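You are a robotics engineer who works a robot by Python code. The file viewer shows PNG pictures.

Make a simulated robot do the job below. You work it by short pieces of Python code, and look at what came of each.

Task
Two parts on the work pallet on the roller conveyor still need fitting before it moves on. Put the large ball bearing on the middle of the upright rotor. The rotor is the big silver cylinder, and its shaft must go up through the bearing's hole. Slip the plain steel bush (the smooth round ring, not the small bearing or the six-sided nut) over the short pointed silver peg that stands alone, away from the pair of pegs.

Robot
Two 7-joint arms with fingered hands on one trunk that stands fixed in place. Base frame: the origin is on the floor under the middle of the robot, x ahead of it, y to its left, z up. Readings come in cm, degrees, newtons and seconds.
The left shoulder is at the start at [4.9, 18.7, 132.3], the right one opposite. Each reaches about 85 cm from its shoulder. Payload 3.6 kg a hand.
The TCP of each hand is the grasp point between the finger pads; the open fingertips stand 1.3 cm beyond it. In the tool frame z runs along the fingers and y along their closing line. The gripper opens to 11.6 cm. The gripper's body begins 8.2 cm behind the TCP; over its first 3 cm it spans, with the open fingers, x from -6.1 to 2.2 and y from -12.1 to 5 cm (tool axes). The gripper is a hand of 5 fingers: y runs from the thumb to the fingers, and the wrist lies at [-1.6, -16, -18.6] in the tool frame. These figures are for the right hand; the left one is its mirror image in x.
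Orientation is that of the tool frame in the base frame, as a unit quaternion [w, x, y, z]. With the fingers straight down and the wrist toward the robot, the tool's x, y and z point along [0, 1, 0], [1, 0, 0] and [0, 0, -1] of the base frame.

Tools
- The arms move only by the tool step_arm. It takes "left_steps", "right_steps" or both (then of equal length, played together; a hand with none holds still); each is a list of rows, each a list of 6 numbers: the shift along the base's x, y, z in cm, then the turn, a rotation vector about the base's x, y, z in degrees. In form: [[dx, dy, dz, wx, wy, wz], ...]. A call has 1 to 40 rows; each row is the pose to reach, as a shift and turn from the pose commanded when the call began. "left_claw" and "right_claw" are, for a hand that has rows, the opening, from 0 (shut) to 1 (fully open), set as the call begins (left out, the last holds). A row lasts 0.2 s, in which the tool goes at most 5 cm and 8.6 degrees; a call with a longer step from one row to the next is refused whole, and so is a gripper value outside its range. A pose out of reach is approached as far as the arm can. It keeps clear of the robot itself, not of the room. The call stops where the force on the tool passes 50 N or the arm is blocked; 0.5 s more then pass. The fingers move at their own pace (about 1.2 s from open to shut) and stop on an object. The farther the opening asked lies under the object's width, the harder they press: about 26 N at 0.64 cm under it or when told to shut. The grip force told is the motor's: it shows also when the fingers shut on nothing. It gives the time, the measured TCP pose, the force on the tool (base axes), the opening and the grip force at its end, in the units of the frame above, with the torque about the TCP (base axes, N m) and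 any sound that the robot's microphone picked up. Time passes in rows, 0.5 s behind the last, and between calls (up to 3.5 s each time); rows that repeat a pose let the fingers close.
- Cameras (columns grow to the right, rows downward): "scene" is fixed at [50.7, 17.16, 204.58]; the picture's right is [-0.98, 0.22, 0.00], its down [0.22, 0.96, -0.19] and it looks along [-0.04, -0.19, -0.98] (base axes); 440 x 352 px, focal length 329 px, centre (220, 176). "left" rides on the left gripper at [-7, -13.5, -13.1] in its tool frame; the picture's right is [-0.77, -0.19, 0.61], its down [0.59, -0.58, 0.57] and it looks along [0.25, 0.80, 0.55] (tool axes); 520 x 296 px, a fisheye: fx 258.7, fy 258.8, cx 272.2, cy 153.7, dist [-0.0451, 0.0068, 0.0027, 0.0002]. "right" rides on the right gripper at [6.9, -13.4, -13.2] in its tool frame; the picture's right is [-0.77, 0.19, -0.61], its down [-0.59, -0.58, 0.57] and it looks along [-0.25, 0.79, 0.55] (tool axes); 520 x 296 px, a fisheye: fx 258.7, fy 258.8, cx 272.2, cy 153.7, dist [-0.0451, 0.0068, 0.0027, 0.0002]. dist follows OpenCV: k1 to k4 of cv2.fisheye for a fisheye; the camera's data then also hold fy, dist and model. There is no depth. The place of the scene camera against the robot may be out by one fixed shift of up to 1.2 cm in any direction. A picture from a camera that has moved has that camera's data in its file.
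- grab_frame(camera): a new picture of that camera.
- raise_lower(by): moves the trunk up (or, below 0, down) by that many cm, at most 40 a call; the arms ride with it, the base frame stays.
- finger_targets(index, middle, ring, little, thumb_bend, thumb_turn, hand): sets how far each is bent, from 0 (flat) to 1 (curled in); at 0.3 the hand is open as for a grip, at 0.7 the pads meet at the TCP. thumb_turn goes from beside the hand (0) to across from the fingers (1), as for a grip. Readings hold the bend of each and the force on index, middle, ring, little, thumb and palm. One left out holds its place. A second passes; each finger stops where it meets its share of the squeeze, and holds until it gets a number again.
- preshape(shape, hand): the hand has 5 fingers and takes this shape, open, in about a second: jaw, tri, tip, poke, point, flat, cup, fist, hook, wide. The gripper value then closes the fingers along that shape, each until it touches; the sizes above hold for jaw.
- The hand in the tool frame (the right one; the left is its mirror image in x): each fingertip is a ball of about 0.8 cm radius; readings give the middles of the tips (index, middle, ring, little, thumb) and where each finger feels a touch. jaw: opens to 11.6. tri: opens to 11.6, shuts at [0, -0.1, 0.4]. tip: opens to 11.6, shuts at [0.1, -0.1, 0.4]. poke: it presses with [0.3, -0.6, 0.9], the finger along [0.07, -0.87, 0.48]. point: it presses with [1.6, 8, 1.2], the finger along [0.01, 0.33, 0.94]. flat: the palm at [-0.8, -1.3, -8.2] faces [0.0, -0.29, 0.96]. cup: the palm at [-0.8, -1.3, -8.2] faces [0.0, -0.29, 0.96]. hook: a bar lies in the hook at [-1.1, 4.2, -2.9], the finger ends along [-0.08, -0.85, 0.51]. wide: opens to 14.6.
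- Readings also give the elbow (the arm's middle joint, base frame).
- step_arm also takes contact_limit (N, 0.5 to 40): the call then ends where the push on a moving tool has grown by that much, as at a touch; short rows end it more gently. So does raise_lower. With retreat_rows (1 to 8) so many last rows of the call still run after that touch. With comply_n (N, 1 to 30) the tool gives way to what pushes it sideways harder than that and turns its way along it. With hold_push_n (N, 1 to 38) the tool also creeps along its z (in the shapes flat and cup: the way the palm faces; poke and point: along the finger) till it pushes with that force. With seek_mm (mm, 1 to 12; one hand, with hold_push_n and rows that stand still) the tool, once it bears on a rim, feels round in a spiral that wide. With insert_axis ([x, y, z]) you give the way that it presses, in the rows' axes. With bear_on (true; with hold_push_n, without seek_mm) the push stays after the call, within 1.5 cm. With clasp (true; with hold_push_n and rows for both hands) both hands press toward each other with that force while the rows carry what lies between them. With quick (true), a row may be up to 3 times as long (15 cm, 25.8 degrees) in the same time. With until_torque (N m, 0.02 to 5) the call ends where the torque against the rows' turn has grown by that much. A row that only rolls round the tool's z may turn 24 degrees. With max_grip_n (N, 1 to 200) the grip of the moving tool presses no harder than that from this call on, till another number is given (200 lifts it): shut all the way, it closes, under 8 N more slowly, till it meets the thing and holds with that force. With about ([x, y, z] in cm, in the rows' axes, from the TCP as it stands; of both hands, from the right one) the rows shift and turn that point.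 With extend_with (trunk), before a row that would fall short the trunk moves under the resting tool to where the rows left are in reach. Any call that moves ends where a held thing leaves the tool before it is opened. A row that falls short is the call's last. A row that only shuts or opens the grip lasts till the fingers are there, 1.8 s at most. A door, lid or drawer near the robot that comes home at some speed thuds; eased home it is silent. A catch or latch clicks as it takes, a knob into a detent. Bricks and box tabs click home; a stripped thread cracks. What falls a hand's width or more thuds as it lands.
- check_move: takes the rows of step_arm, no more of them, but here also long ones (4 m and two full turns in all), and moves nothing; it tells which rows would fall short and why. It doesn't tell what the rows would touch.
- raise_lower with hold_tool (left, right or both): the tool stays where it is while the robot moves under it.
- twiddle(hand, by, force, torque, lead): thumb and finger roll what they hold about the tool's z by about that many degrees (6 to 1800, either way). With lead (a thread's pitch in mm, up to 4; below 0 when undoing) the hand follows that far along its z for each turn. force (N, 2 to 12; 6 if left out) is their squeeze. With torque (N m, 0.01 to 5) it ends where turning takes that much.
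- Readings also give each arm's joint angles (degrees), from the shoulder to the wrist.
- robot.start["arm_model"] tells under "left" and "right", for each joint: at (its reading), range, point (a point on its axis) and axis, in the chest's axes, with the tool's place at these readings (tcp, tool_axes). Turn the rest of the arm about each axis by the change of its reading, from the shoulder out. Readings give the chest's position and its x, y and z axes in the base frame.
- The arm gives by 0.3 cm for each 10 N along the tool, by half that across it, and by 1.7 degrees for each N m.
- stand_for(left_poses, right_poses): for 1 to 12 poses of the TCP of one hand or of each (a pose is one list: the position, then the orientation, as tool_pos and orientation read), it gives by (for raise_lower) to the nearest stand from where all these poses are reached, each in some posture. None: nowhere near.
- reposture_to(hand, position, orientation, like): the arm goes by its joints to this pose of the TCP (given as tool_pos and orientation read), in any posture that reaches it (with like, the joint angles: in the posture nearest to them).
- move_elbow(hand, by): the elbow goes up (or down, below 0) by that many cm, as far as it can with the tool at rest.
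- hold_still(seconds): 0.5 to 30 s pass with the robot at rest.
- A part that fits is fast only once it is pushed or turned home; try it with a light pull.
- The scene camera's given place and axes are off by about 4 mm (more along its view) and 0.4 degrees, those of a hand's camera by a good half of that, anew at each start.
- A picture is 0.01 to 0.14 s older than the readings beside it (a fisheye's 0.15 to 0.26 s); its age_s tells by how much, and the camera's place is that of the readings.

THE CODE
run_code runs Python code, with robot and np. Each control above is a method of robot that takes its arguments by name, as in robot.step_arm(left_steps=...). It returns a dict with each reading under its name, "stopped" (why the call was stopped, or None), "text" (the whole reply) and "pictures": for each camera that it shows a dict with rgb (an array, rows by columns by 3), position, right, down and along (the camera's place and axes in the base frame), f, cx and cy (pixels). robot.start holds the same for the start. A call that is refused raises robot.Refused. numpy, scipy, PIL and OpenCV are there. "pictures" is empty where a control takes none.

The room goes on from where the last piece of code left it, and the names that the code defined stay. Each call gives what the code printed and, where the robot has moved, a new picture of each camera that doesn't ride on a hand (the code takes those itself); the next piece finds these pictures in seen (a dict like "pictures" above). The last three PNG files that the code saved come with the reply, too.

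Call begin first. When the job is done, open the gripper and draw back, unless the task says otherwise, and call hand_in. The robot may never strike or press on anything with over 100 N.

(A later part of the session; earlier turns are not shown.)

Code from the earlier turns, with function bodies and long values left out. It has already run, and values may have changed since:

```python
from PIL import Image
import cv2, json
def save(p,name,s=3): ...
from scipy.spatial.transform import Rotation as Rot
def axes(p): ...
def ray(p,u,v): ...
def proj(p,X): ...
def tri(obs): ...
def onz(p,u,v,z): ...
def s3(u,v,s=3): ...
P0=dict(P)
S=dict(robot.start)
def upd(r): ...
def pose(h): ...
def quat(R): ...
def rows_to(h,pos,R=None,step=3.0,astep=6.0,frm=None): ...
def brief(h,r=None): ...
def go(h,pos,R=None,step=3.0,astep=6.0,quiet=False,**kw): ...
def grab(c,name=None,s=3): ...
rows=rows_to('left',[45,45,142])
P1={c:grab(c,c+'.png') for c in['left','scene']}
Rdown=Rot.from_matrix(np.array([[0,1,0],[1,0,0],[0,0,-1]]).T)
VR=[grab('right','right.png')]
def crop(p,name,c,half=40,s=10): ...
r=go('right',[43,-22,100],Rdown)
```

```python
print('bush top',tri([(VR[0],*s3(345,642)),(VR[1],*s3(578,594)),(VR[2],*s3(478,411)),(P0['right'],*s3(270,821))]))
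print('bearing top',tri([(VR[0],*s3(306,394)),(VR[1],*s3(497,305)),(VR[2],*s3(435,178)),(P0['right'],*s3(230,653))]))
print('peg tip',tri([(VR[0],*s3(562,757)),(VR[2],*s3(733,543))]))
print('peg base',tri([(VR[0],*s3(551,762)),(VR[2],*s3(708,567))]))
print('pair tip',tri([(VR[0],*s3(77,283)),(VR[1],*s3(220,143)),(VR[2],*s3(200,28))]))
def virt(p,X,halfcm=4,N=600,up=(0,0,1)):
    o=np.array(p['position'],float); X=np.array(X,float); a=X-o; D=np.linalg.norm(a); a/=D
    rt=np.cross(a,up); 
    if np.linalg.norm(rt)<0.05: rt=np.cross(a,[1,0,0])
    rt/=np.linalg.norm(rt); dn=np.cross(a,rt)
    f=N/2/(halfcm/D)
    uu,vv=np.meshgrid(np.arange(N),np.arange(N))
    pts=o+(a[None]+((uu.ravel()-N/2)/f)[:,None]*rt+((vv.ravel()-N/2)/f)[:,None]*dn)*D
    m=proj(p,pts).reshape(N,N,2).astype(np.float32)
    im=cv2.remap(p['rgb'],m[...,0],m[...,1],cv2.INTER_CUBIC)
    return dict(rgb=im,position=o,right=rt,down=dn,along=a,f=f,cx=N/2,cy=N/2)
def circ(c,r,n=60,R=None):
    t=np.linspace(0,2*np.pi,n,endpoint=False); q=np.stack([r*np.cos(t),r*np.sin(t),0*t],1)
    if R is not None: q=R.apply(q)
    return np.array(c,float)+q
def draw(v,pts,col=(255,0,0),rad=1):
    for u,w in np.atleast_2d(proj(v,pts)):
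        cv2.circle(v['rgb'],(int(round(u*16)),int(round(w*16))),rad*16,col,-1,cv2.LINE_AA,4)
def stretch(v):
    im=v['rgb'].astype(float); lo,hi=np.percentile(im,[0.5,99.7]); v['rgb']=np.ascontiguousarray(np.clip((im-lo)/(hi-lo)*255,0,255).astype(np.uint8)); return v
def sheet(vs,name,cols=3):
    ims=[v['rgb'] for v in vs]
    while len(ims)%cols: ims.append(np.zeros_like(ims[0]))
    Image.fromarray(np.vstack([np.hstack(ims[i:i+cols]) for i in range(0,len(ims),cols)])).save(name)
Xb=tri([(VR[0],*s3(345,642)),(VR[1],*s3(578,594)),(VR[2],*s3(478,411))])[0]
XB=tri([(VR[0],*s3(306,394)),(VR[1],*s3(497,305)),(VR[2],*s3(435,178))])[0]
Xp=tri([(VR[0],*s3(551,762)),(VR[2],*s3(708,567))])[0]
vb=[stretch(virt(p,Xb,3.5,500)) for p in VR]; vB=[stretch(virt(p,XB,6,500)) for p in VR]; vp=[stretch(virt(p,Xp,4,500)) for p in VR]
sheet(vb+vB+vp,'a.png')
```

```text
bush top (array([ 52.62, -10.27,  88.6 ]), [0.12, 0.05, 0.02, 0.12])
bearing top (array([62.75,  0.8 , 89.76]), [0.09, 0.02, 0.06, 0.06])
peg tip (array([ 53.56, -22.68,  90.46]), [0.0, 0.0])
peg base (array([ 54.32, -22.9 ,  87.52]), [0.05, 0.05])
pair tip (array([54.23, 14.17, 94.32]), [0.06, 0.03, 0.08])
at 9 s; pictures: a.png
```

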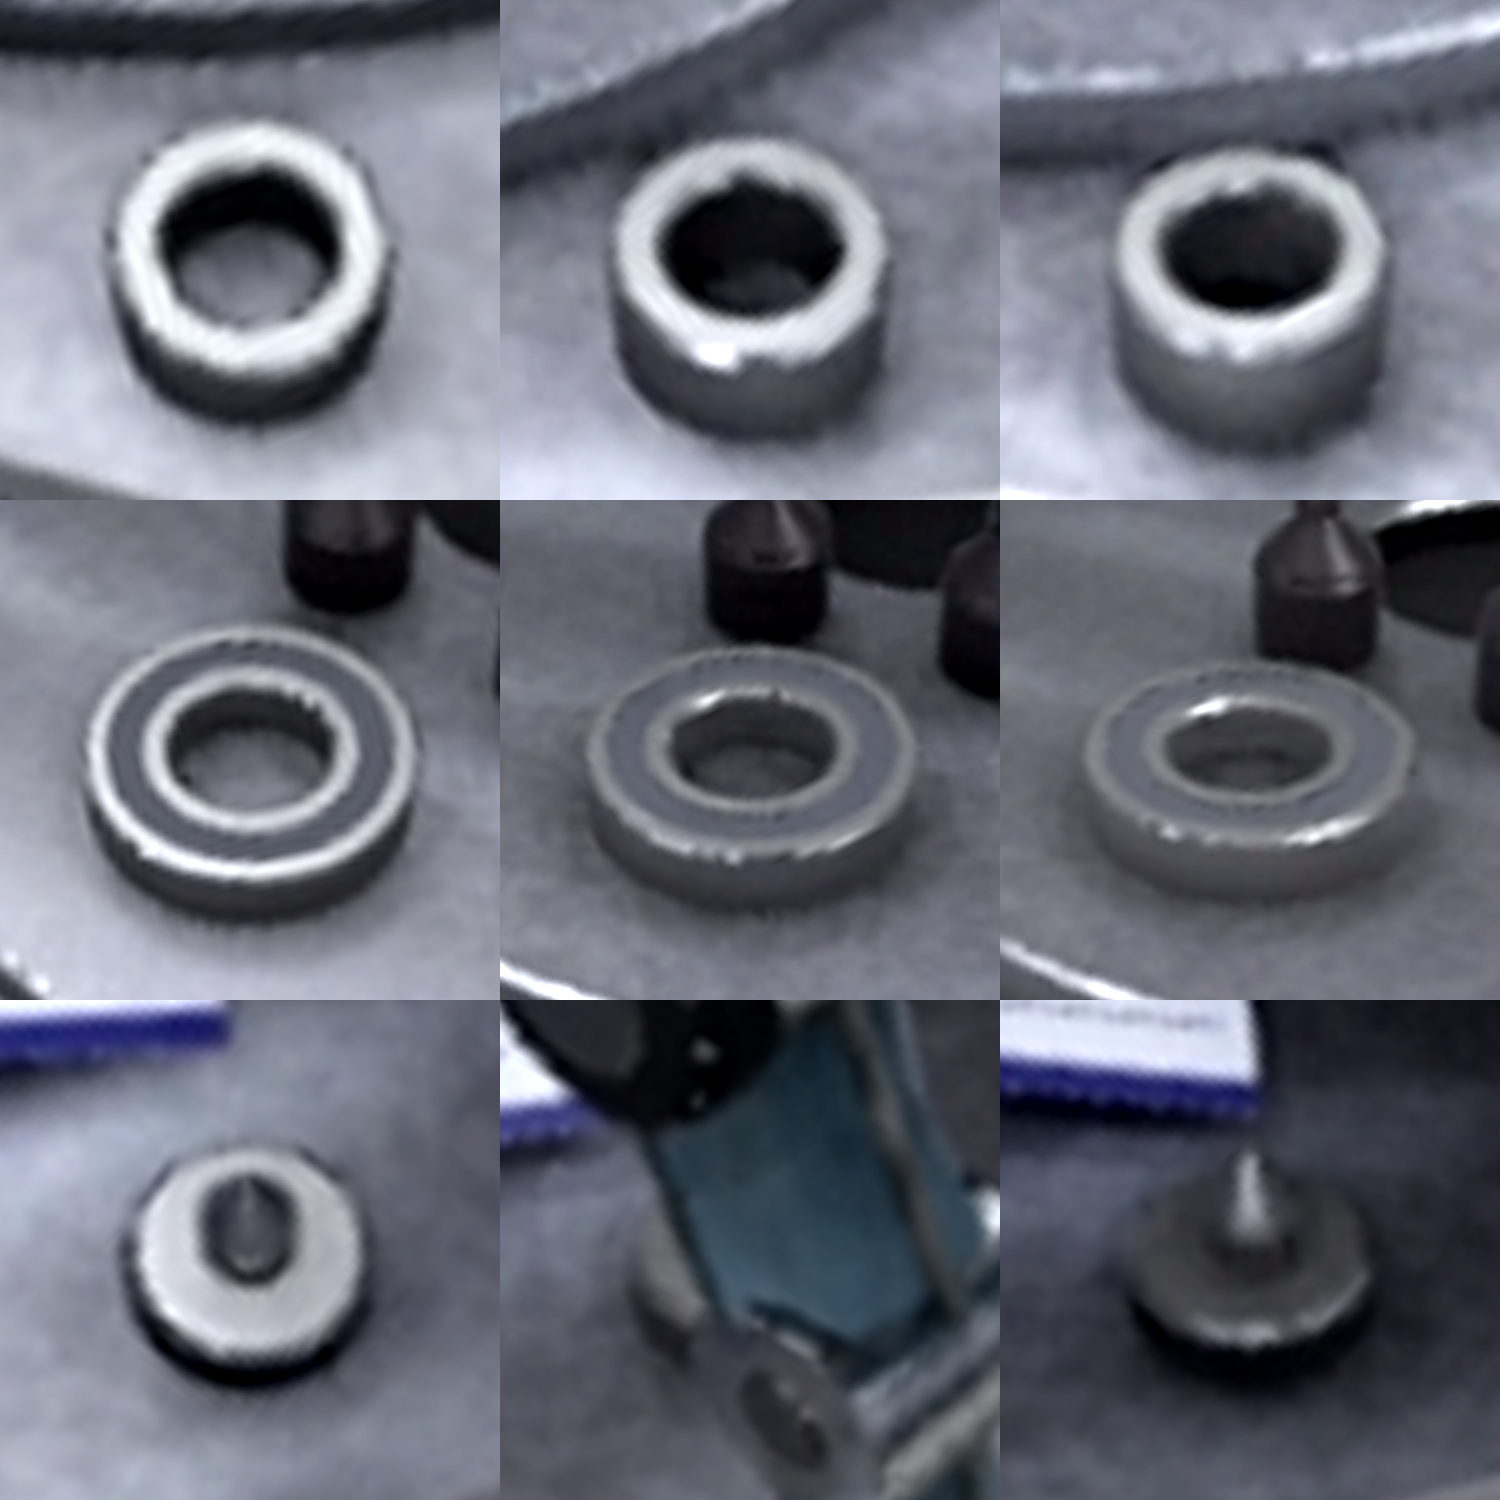

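```python
def ortho(p,z,xr,yr,ppc=20,grid=5):
    # image: up=+x, left=+y
    H=int((xr[1]-xr[0])*ppc); W=int((yr[1]-yr[0])*ppc)
    uu,vv=np.meshgrid(np.arange(W),np.arange(H))
    pts=np.stack([xr[1]-vv.ravel()/ppc,yr[1]-uu.ravel()/ppc,np.full(H*W,z)],1)
    m=proj(p,pts).reshape(H,W,2).astype(np.float32)
    im=cv2.remap(p['rgb'],m[...,0],m[...,1],cv2.INTER_CUBIC)
    im=np.ascontiguousarray((255*(im/255.)**0.75).astype(np.uint8))
    for x in np.arange(np.ceil(xr[0]/grid)*grid,xr[1]+1e-6,grid):
        for y in np.arange(np.ceil(yr[0]/grid)*grid,yr[1]+1e-6,grid):
            c=(int((yr[1]-y)*ppc),int((xr[1]-x)*ppc)); cv2.drawMarker(im,c,(255,0,0),cv2.MARKER_CROSS,7,1)
        cv2.putText(im,'%g'%x,(2,int((xr[1]-x)*ppc)),0,0.45,(255,255,0),1)
    for y in np.arange(np.ceil(yr[0]/grid)*grid,yr[1]+1e-6,grid):
        cv2.putText(im,'%g'%y,(int((yr[1]-y)*ppc),12),0,0.45,(255,255,0),1)
    return im
Image.fromarray(np.vstack([ortho(VR[0],88,(42,75),(-45,20)),ortho(VR[2],88,(42,75),(-45,20))])).save('a.png')
r=go('right',[43,-20,104],Rdown)
r=upd(robot.preshape(shape='tri',hand='right')); print(S['right_fingertips'],S['right_bend'],S['right_gripper_width'])
for c in [0.7,0.55,0.45,0.33]:
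    r=upd(robot.step_arm(right_steps=[[0]*6]*3,right_claw=c)); print(c,S['right_fingertips'],S['right_bend'],S['right_gripper_width'])
p=grab('right','r1.png')
```

```text
right pos [ 43.02 -20.03 104.05] q [0.004, 0.708, 0.707, -0.003] F [0.6, 0.1, 0.0] T [-0.04, -0.01, 0.01] w 11.59 g 0.0 ff [0.0, 0.0, 0.0, 0.0, 0.0, 0.0] stop None
[[1.02, 6.6, 0.48], [-0.97, 6.56, 0.45], [-2.61, -2.53, -4.41], [-3.69, -2.84, -5.26], [0.05, -6.73, 0.34]] [0.3, 0.3, 0.91, 0.92, 0.36, 0.98] 10.68
0.7 [[1.04, 4.74, 0.41], [-1.01, 4.74, 0.35], [-2.44, -2.71, -5.15], [-3.68, -2.89, -6.02], [0.05, -4.9, 0.58]] [0.42, 0.42, 0.95, 0.96, 0.41, 0.99] 8.18
0.55 [[0.97, 3.92, 0.48], [-1.04, 3.93, 0.42], [-2.44, -2.71, -5.15], [-3.68, -2.89, -6.02], [-0.03, -4.12, 0.58]] [0.48, 0.48, 0.95, 0.96, 0.48, 1.0] 6.36
0.45 [[0.93, 3.35, 0.48], [-1.08, 3.39, 0.41], [-2.59, -2.74, -5.14], [-3.68, -2.89, -6.02], [-0.02, -3.43, 0.48]] [0.52, 0.52, 0.95, 0.96, 0.52, 1.0] 5.28
0.33 [[0.82, 2.72, 0.41], [-0.97, 2.6, 0.39], [-2.59, -2.74, -5.14], [-3.68, -2.89, -6.02], [-0.02, -2.82, 0.46]] [0.57, 0.57, 0.95, 0.96, 0.56, 1.0] 4.01
at 17 s; pictures: scene, a.png, r1.png
```

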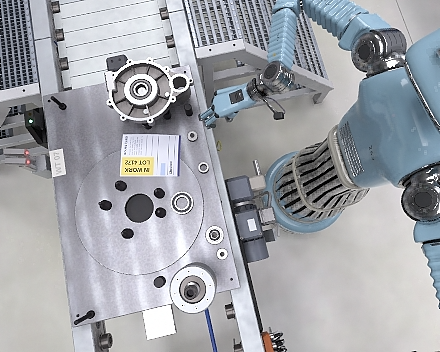

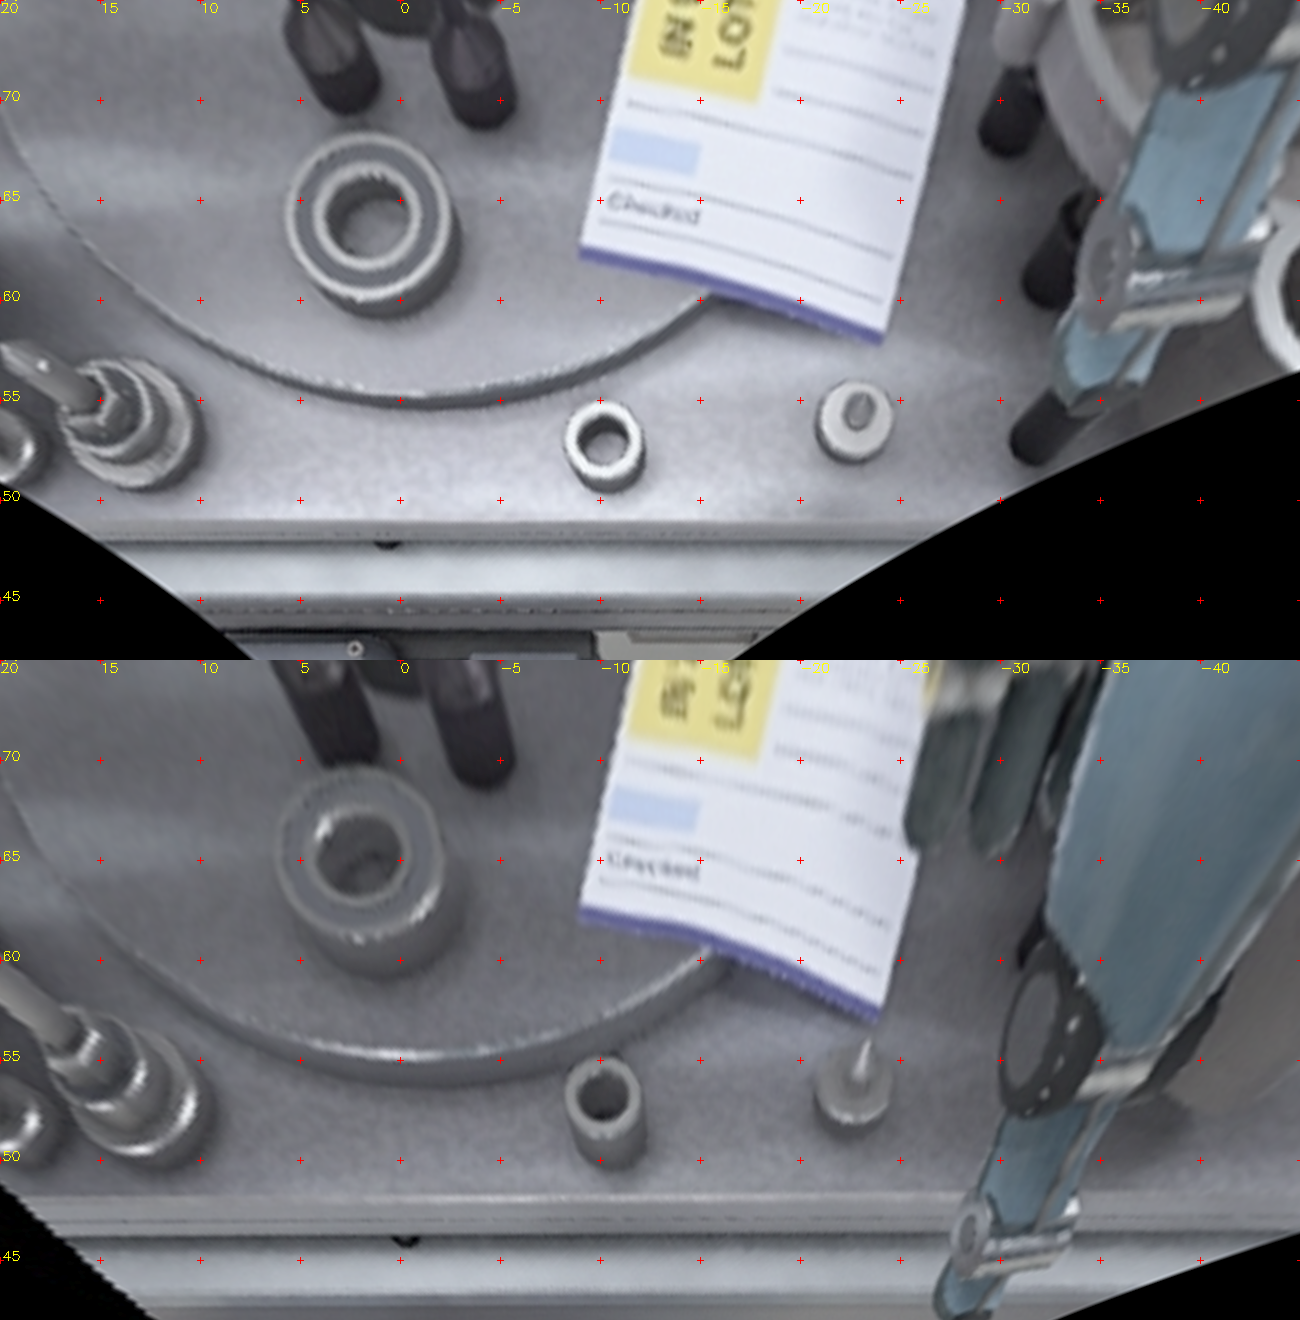

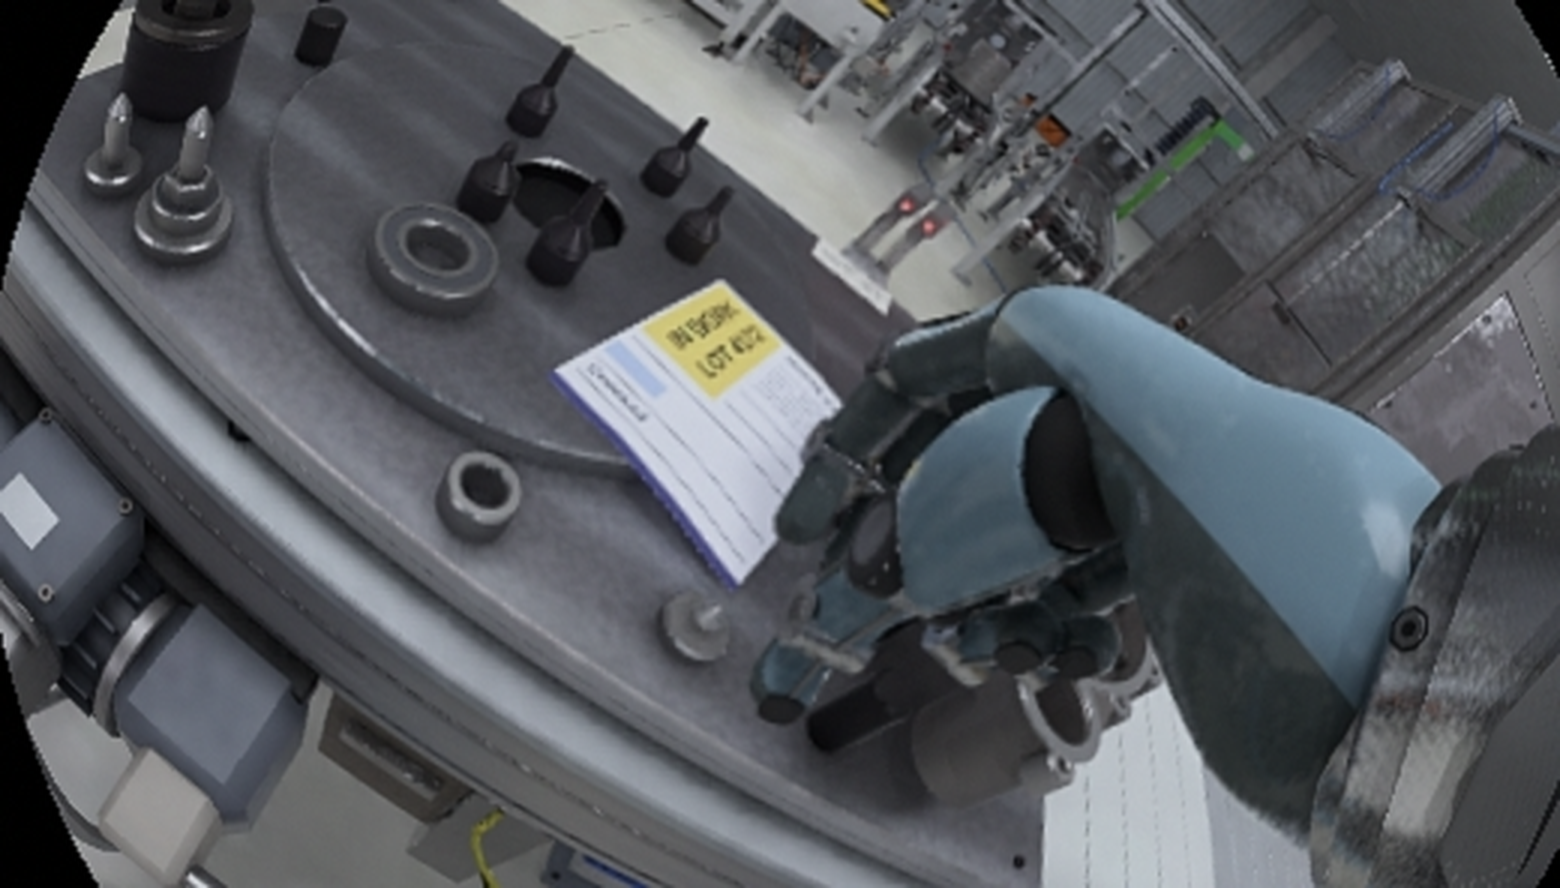

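```python
def Rz(a): return Rot.from_euler('z',a,degrees=True)
VRr=[]
for pos,yaw in [([46,-8,116],20),([50,6,120],35),([48,12,112],25)]:
    rows=rows_to('right',pos,Rz(yaw)*Rdown)
    t=robot.check_move(right_steps=rows)['text']; print(t)
    if not t.startswith('every'): break
    go('right',pos,Rz(yaw)*Rdown); print(S['right_joint angles'],S['right_elbow'])
    robot.hold_still(seconds=0.5)
    VRr.append(grab('right','r%d.png'%len(VRr)))
```

```text
every row is in reach
right fingertips at the last pose, as now bent (base frame): [[48.3, -6.2, 115.6], [49.0, -8.0, 115.6], [44.4, -11.4, 121.0], [44.6, -12.5, 121.9], [43.5, -8.9, 115.4]]
right pos [ 45.99  -7.99 116.09] q [-0.001, 0.573, 0.82, 0.002] F [0.9, -0.4, -0.4] T [0.03, 0.0, 0.04] w 4.01 g 0.0 ff [0.0, 0.0, 0.1, 0.0, 0.0, 0.0] stop None
[54.2, 60.1, -37.4, 137.1, 49.2, -83.6, 57.9] [25.05, -41.89, 125.42]
every row is in reach
right fingertips at the last pose, as now bent (base frame): [[51.8, 8.3, 119.5], [52.9, 6.7, 119.5], [49.4, 2.4, 125.0], [49.8, 1.3, 125.9], [47.8, 4.4, 119.4]]
right pos [ 50.08   6.09 119.87] q [-0.001, 0.465, 0.885, -0.002] F [0.0, -0.3, 0.5] T [0.02, 0.01, -0.03] w 4.01 g 0.1 ff [0.1, 0.0, 0.0, 0.0, 0.0, 0.0] stop None
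[71.1, 39.4, -44.7, 116.5, 52.4, -81.8, 46.8] [33.48, -30.79, 126.92]
every row is in reach
right fingertips at the last pose, as now bent (base frame): [[50.1, 13.9, 111.6], [50.9, 12.2, 111.6], [46.7, 8.4, 117.1], [47.0, 7.3, 118.0], [45.5, 10.7, 111.5]]
right pos [ 48.04  11.91 111.96] q [0.002, 0.535, 0.845, -0.001] F [-1.0, 0.4, 0.8] T [-0.03, -0.01, 0.0] w 3.99 g 0.1 ff [0.1, 0.1, 0.0, 0.0, 0.0, 0.1] stop None
[69.0, 26.3, -57.3, 115.4, 32.7, -88.1, 64.0] [34.19, -24.26, 122.75]
at 24 s; pictures: scene, r0.png, r1.png, r2.png
```

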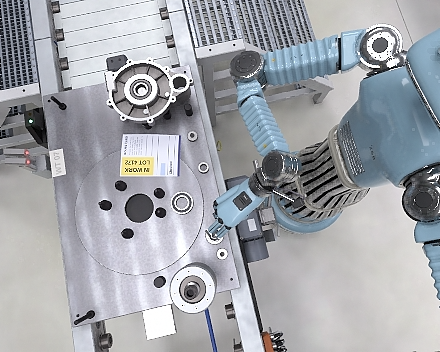

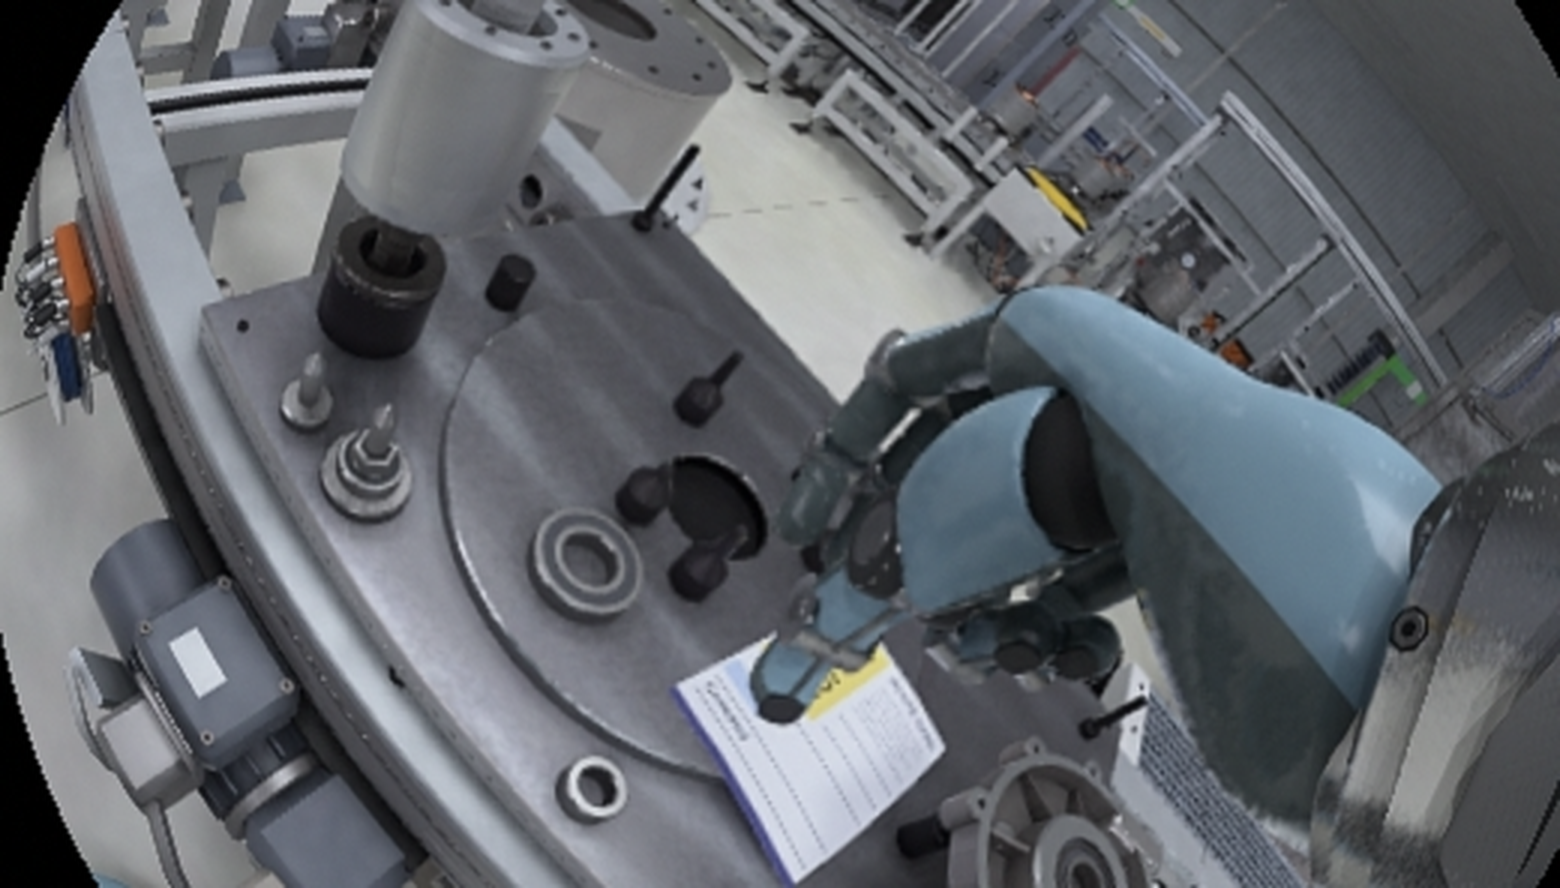

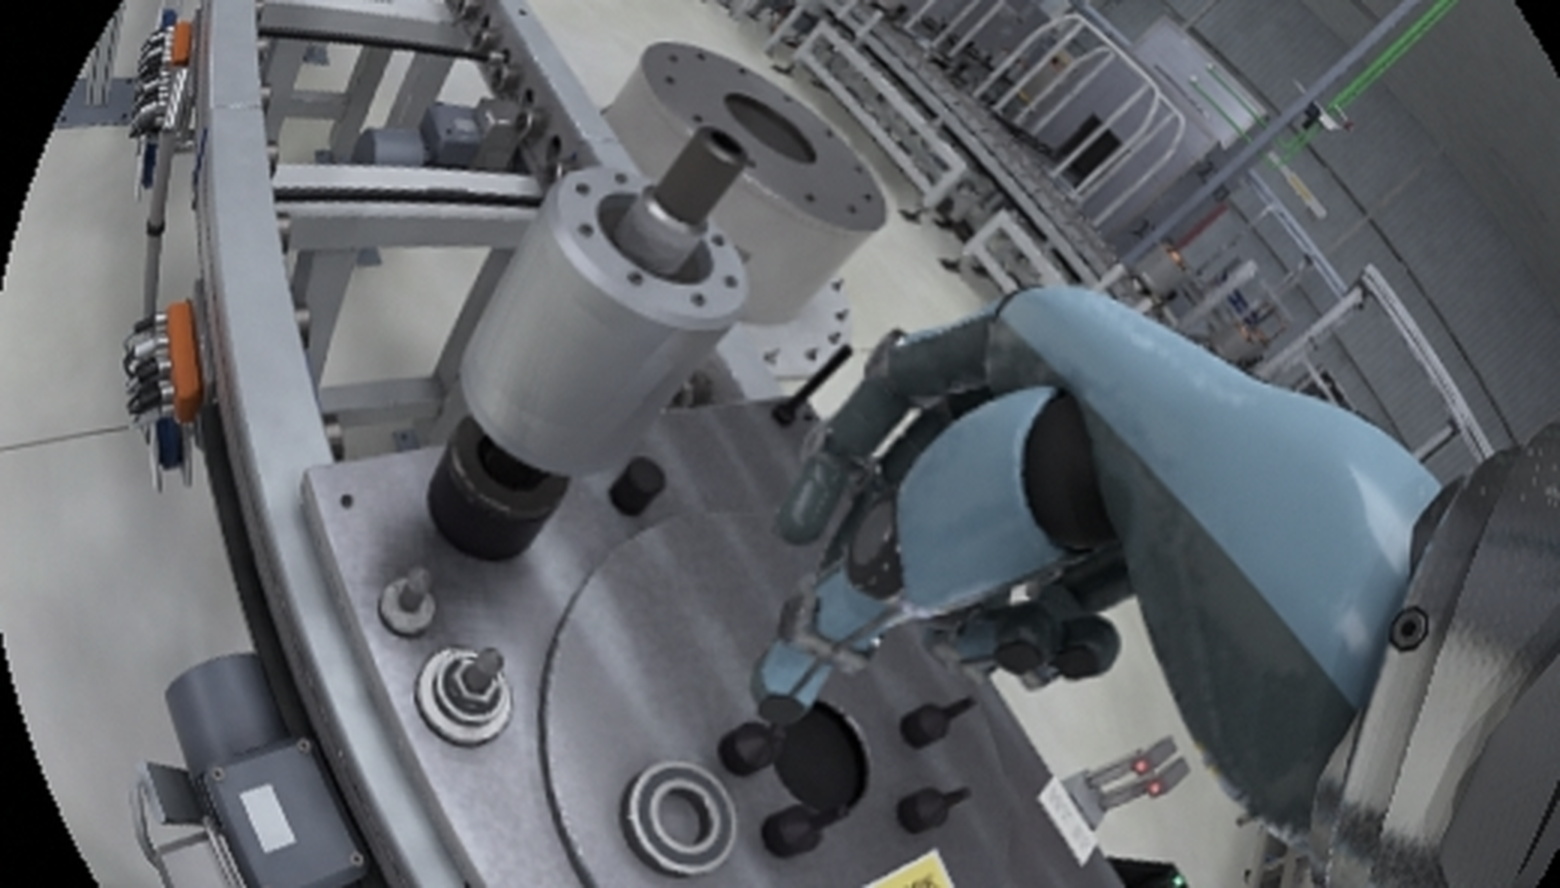

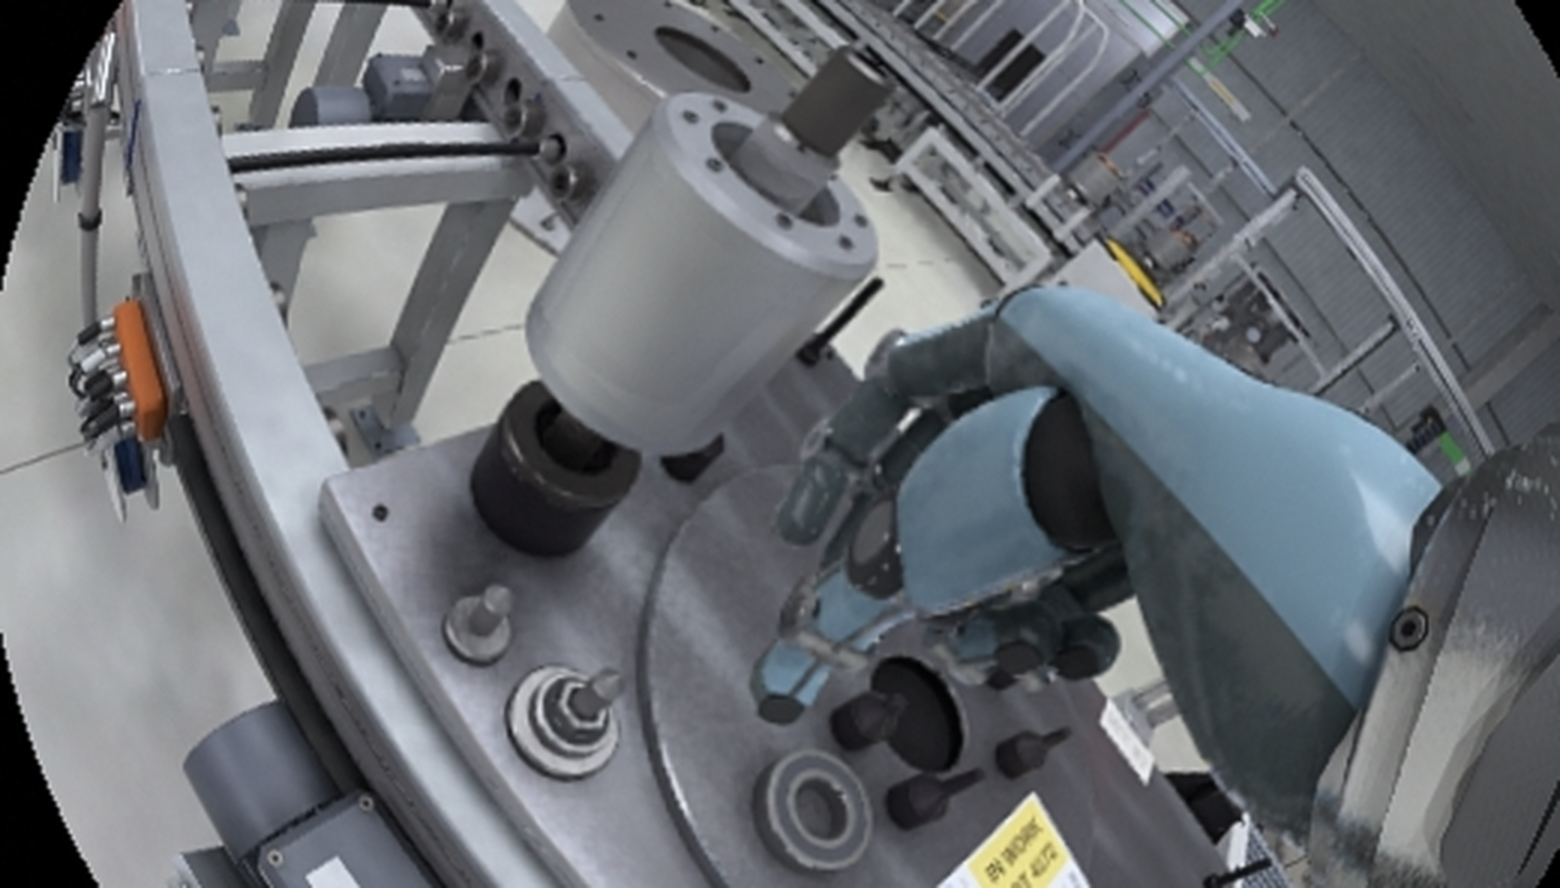

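```python
Xt,e=tri([(VRr[1],*s3(727,146)),(VRr[2],*s3(866,66)),(P1['left'],*s3(1230,400)),(P0['left'],*s3(925,795))]); print(Xt,e)
Xt,e=tri([(VRr[1],*s3(727,146)),(VRr[2],*s3(866,66))]); print(Xt,e)
C=Xt-[0,0,5]
vs=[stretch(virt(p,C,8,720)) for p in [VRr[1],VRr[2],P1['left'],P1['scene']]]
sheet(vs,'a.png',2)
for v in vs: print(v['position'],v['along'],v['f'])
```

```text
[ 61.45  27.04 119.72] [0.37, 0.27, 0.08, 0.19]
[ 63.15  28.17 119.26] [0.02, 0.02]
[ 35.01   4.05 133.08] [ 0.68  0.58 -0.45] 1870.5082803014266
[ 32.82  12.63 125.01] [ 0.85  0.43 -0.3 ] 1607.994204458244
[ 31.49  37.94 155.11] [ 0.6  -0.19 -0.78] 2366.813147721634
[ 50.7   17.16 204.58] [ 0.14  0.12 -0.98] 4132.668695626158
at 24 s; pictures: a.png
```

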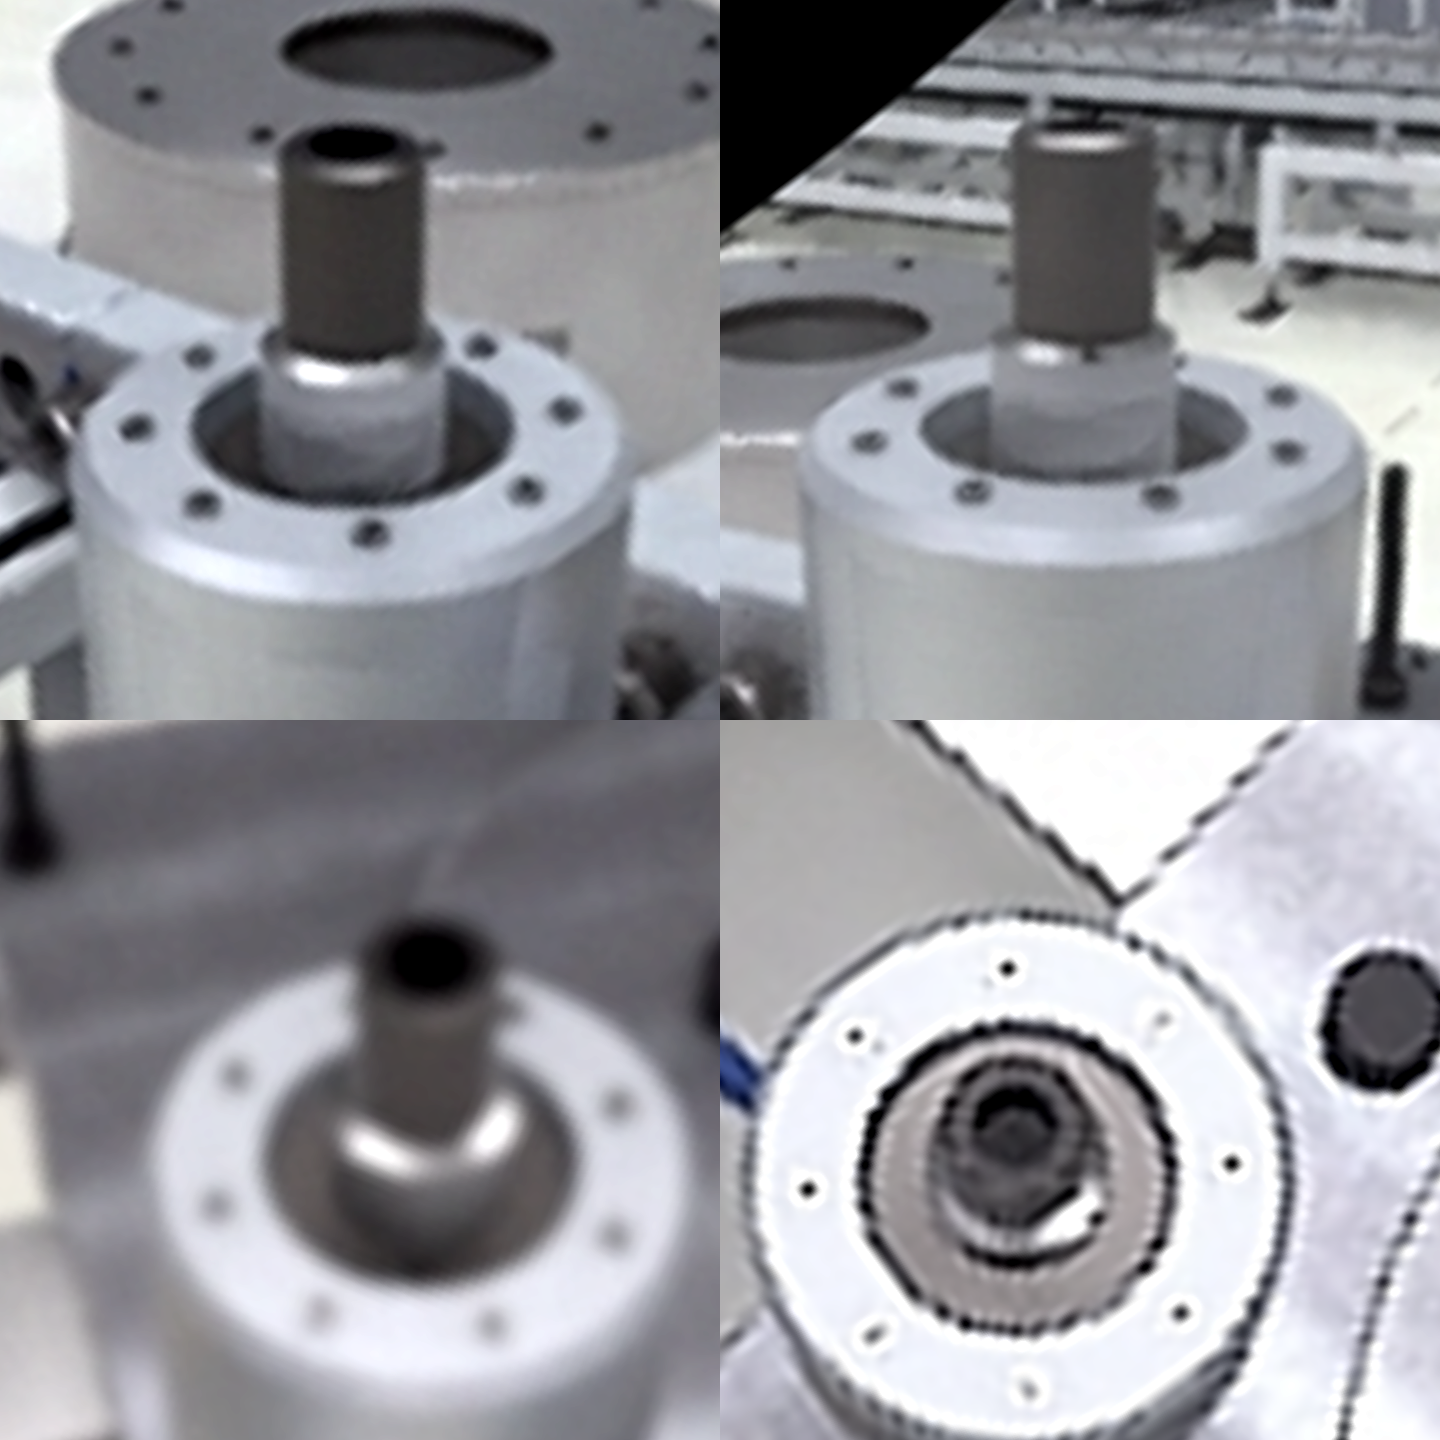

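```python
go('right',[45,-5,115],Rz(15)*Rdown)
go('right',[44,-24,108],Rz(5)*Rdown); robot.hold_still(seconds=0.5)
VR.append(grab('right'))
print('pin1 tip',tri([(VR[0],*s3(376,274)),(VR[1],*s3(572,182)),(VR[2],*s3(514,84))]))
print('pin2 tip',tri([(VR[0],*s3(457,320)),(VR[1],*s3(681,231)),(VR[2],*s3(607,116))]))
allR=[VR[0],VR[1],VR[2],VRr[0],VRr[1],VRr[2]]
vs=[]
for p in allR:
    v=stretch(virt(p,[66,0,90.5],9,500))
    for z in (89.76,87.96): draw(v,circ([62.75,0.8,z],4.0))
    draw(v,circ([62.75,0.8,89.76],2.0))
    for c in ([71,3],[70.3,-4.3]):
        draw(v,circ([*c,87.96],1.7,30),(0,255,0)); draw(v,[[*c,z] for z in np.arange(88,96.1,1)],(0,255,0))
    vs.append(v)
sheet(vs,'a.png')
```

```text
right pos [ 44.99  -4.99 115.07] q [0.002, 0.608, 0.794, 0.004] F [-0.5, -0.2, 0.5] T [0.0, 0.02, 0.0] w 3.99 g 0.0 ff [0.0, 0.0, 0.0, 0.0, 0.1, 0.1] stop None
right pos [ 43.99 -24.07 107.95] q [-0.002, 0.675, 0.738, -0.001] F [-0.7, -0.1, -0.4] T [0.01, 0.01, 0.01] w 3.99 g 0.0 ff [0.0, 0.0, 0.0, 0.1, 0.1, 0.0] stop None
pin1 tip (array([71.39,  2.89, 92.81]), [0.13, 0.08, 0.12])
pin2 tip (array([70.21, -4.09, 95.16]), [0.02, 0.02, 0.03])
at 28 s; pictures: scene, a.png
```

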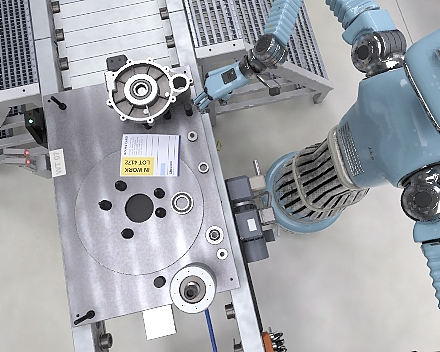

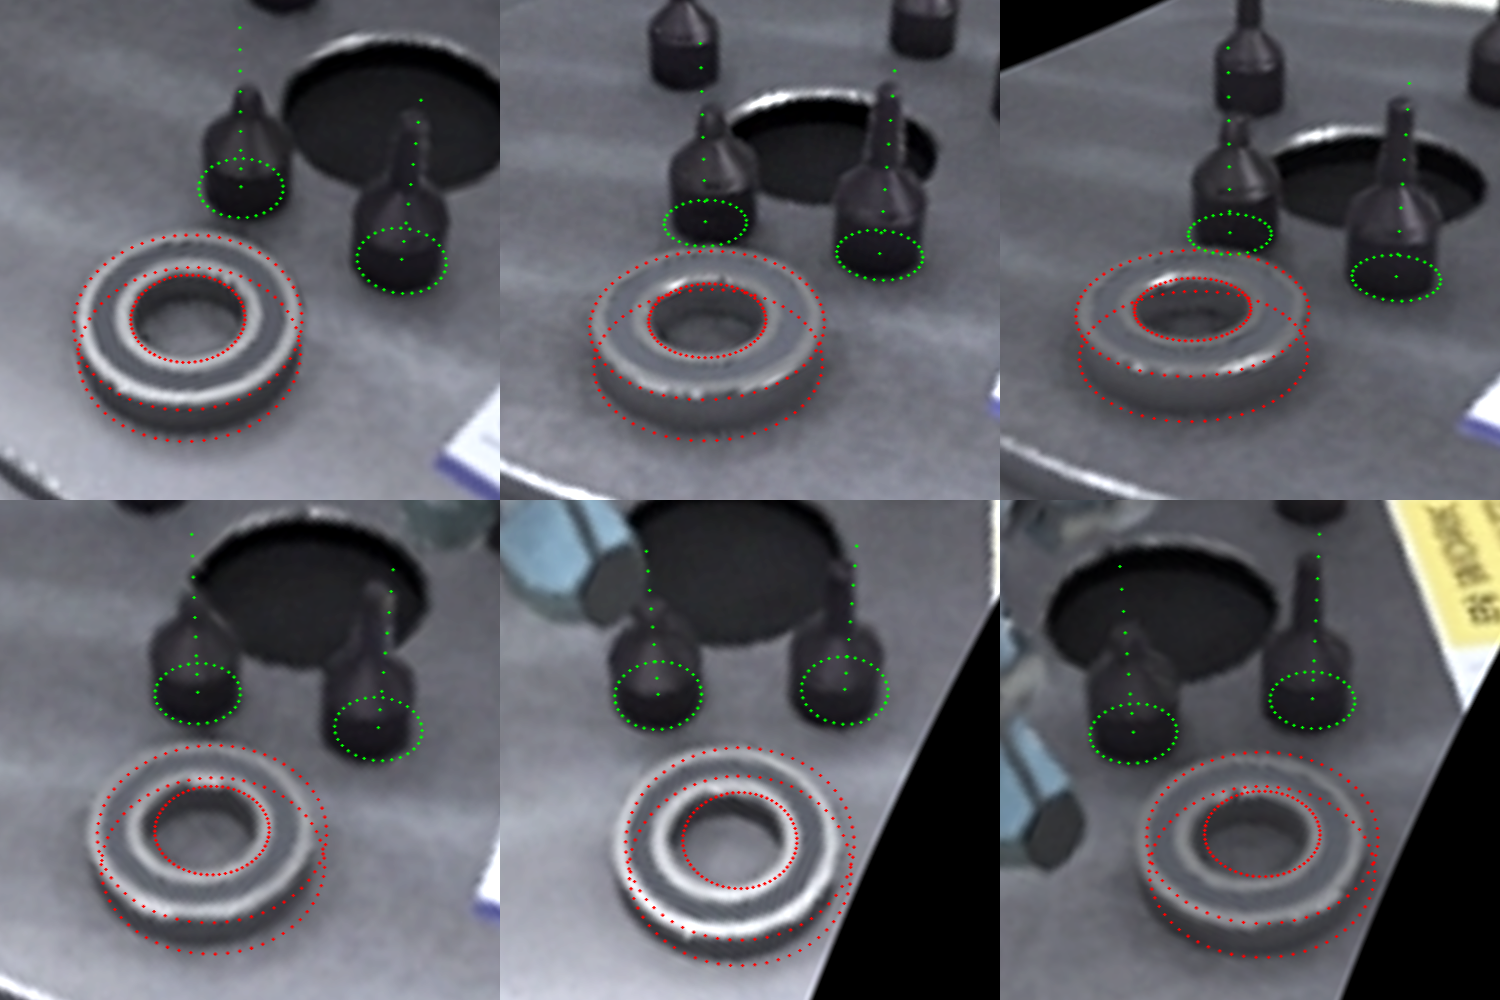

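```python
def Rx(a): return Rot.from_euler('x',a,degrees=True)
def Ry(a): return Rot.from_euler('y',a,degrees=True)
def ori(yaw=0,pitch=0,roll=0): return Rz(yaw)*Ry(pitch)*Rx(roll)*Rdown
upd(robot.preshape(shape='tri',hand='left'))
VL=[P0['left'],P1['left']]
def shot(h,name=None):
    upd(robot.hold_still(seconds=0.5)); p=grab(h,name); p['tcp']=pose(h); return p
for pos,o in [([48,42,128],(-15,0,0)),([55,35,129],(10,10,0)),([62,27.5,128],(0,0,-7)),([52,16,128],(15,-8,10)),([50,8,112],(-15,12,0)),([55,4,104],(-10,0,-8))]:
    t=robot.check_move(left_steps=rows_to('left',pos,ori(*o)))['text']
    if not t.startswith('every'): print(t); break
    go('left',pos,ori(*o)); print(S['left_joint angles'],S['left_elbow'])
    VL.append(shot('left'))
def montage(ps,name,cols=2,s=1.5):
    sheet([dict(rgb=cv2.resize(p['rgb'],None,fx=s,fy=s,interpolation=cv2.INTER_CUBIC)) for p in ps],name,cols)
montage(VL[2:],'a.png')
p=shot('right','r1.png')
```

```text
left pos [ 48.08  42.09 127.91] q [0.0, 0.794, 0.608, 0.003] F [-0.2, -0.6, 1.4] T [-0.02, 0.02, -0.02] w 11.58 g 0.0 ff [0.0, 0.0, 0.1, 0.1, 0.0, 0.1] stop None
[22.3, 79.0, 22.3, 97.8, 86.5, -84.4, -2.5] [11.66, 49.29, 127.02]
left pos [ 54.91  34.99 128.98] q [-0.055, 0.641, 0.763, -0.071] F [-0.7, 0.6, -0.8] T [-0.03, -0.04, -0.03] w 11.58 g 0.1 ff [0.0, 0.0, 0.1, 0.0, 0.0, 0.0] stop None
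[62.0, 73.4, -18.0, 95.0, 66.8, -98.1, 34.5] [22.11, 45.27, 132.45]
left pos [ 62.09  27.31 127.99] q [0.042, 0.705, 0.707, -0.041] F [0.2, -1.1, 0.3] T [0.04, -0.05, 0.01] w 11.58 g 0.1 ff [0.1, 0.0, 0.0, 0.0, 0.1, 0.0] stop None
[61.4, 63.3, -18.8, 92.7, 61.3, -83.5, 32.4] [25.5, 42.22, 128.88]
left pos [ 52.14  15.89 127.99] q [-0.025, 0.599, 0.793, 0.108] F [0.3, -0.2, 0.9] T [-0.04, 0.05, 0.01] w 11.58 g 0.1 ff [0.0, 0.0, 0.0, 0.0, 0.0, 0.0] stop None
[80.4, 56.6, -48.3, 124.5, 44.3, -115.3, 75.0] [30.35, 36.83, 135.63]
left pos [ 50.06   8.08 111.95] q [-0.083, 0.791, 0.603, -0.066] F [0.3, -0.2, 0.3] T [-0.01, 0.05, 0.0] w 11.58 g 0.0 ff [0.0, 0.0, 0.0, 0.1, 0.1, 0.0] stop None
[64.8, 57.5, -53.0, 120.1, 56.3, -79.9, 58.1] [28.21, 39.09, 128.92]
left pos [ 54.81   3.94 103.98] q [0.043, 0.762, 0.644, -0.051] F [-0.1, 0.4, 0.1] T [-0.02, -0.01, 0.02] w 11.58 g 0.1 ff [0.1, 0.0, 0.1, 0.1, 0.0, 0.0] stop None
[53.4, 48.1, -57.9, 113.6, 28.3, -67.0, 71.2] [27.81, 36.71, 121.04]
at 41 s; pictures: scene, a.png, r1.png
```

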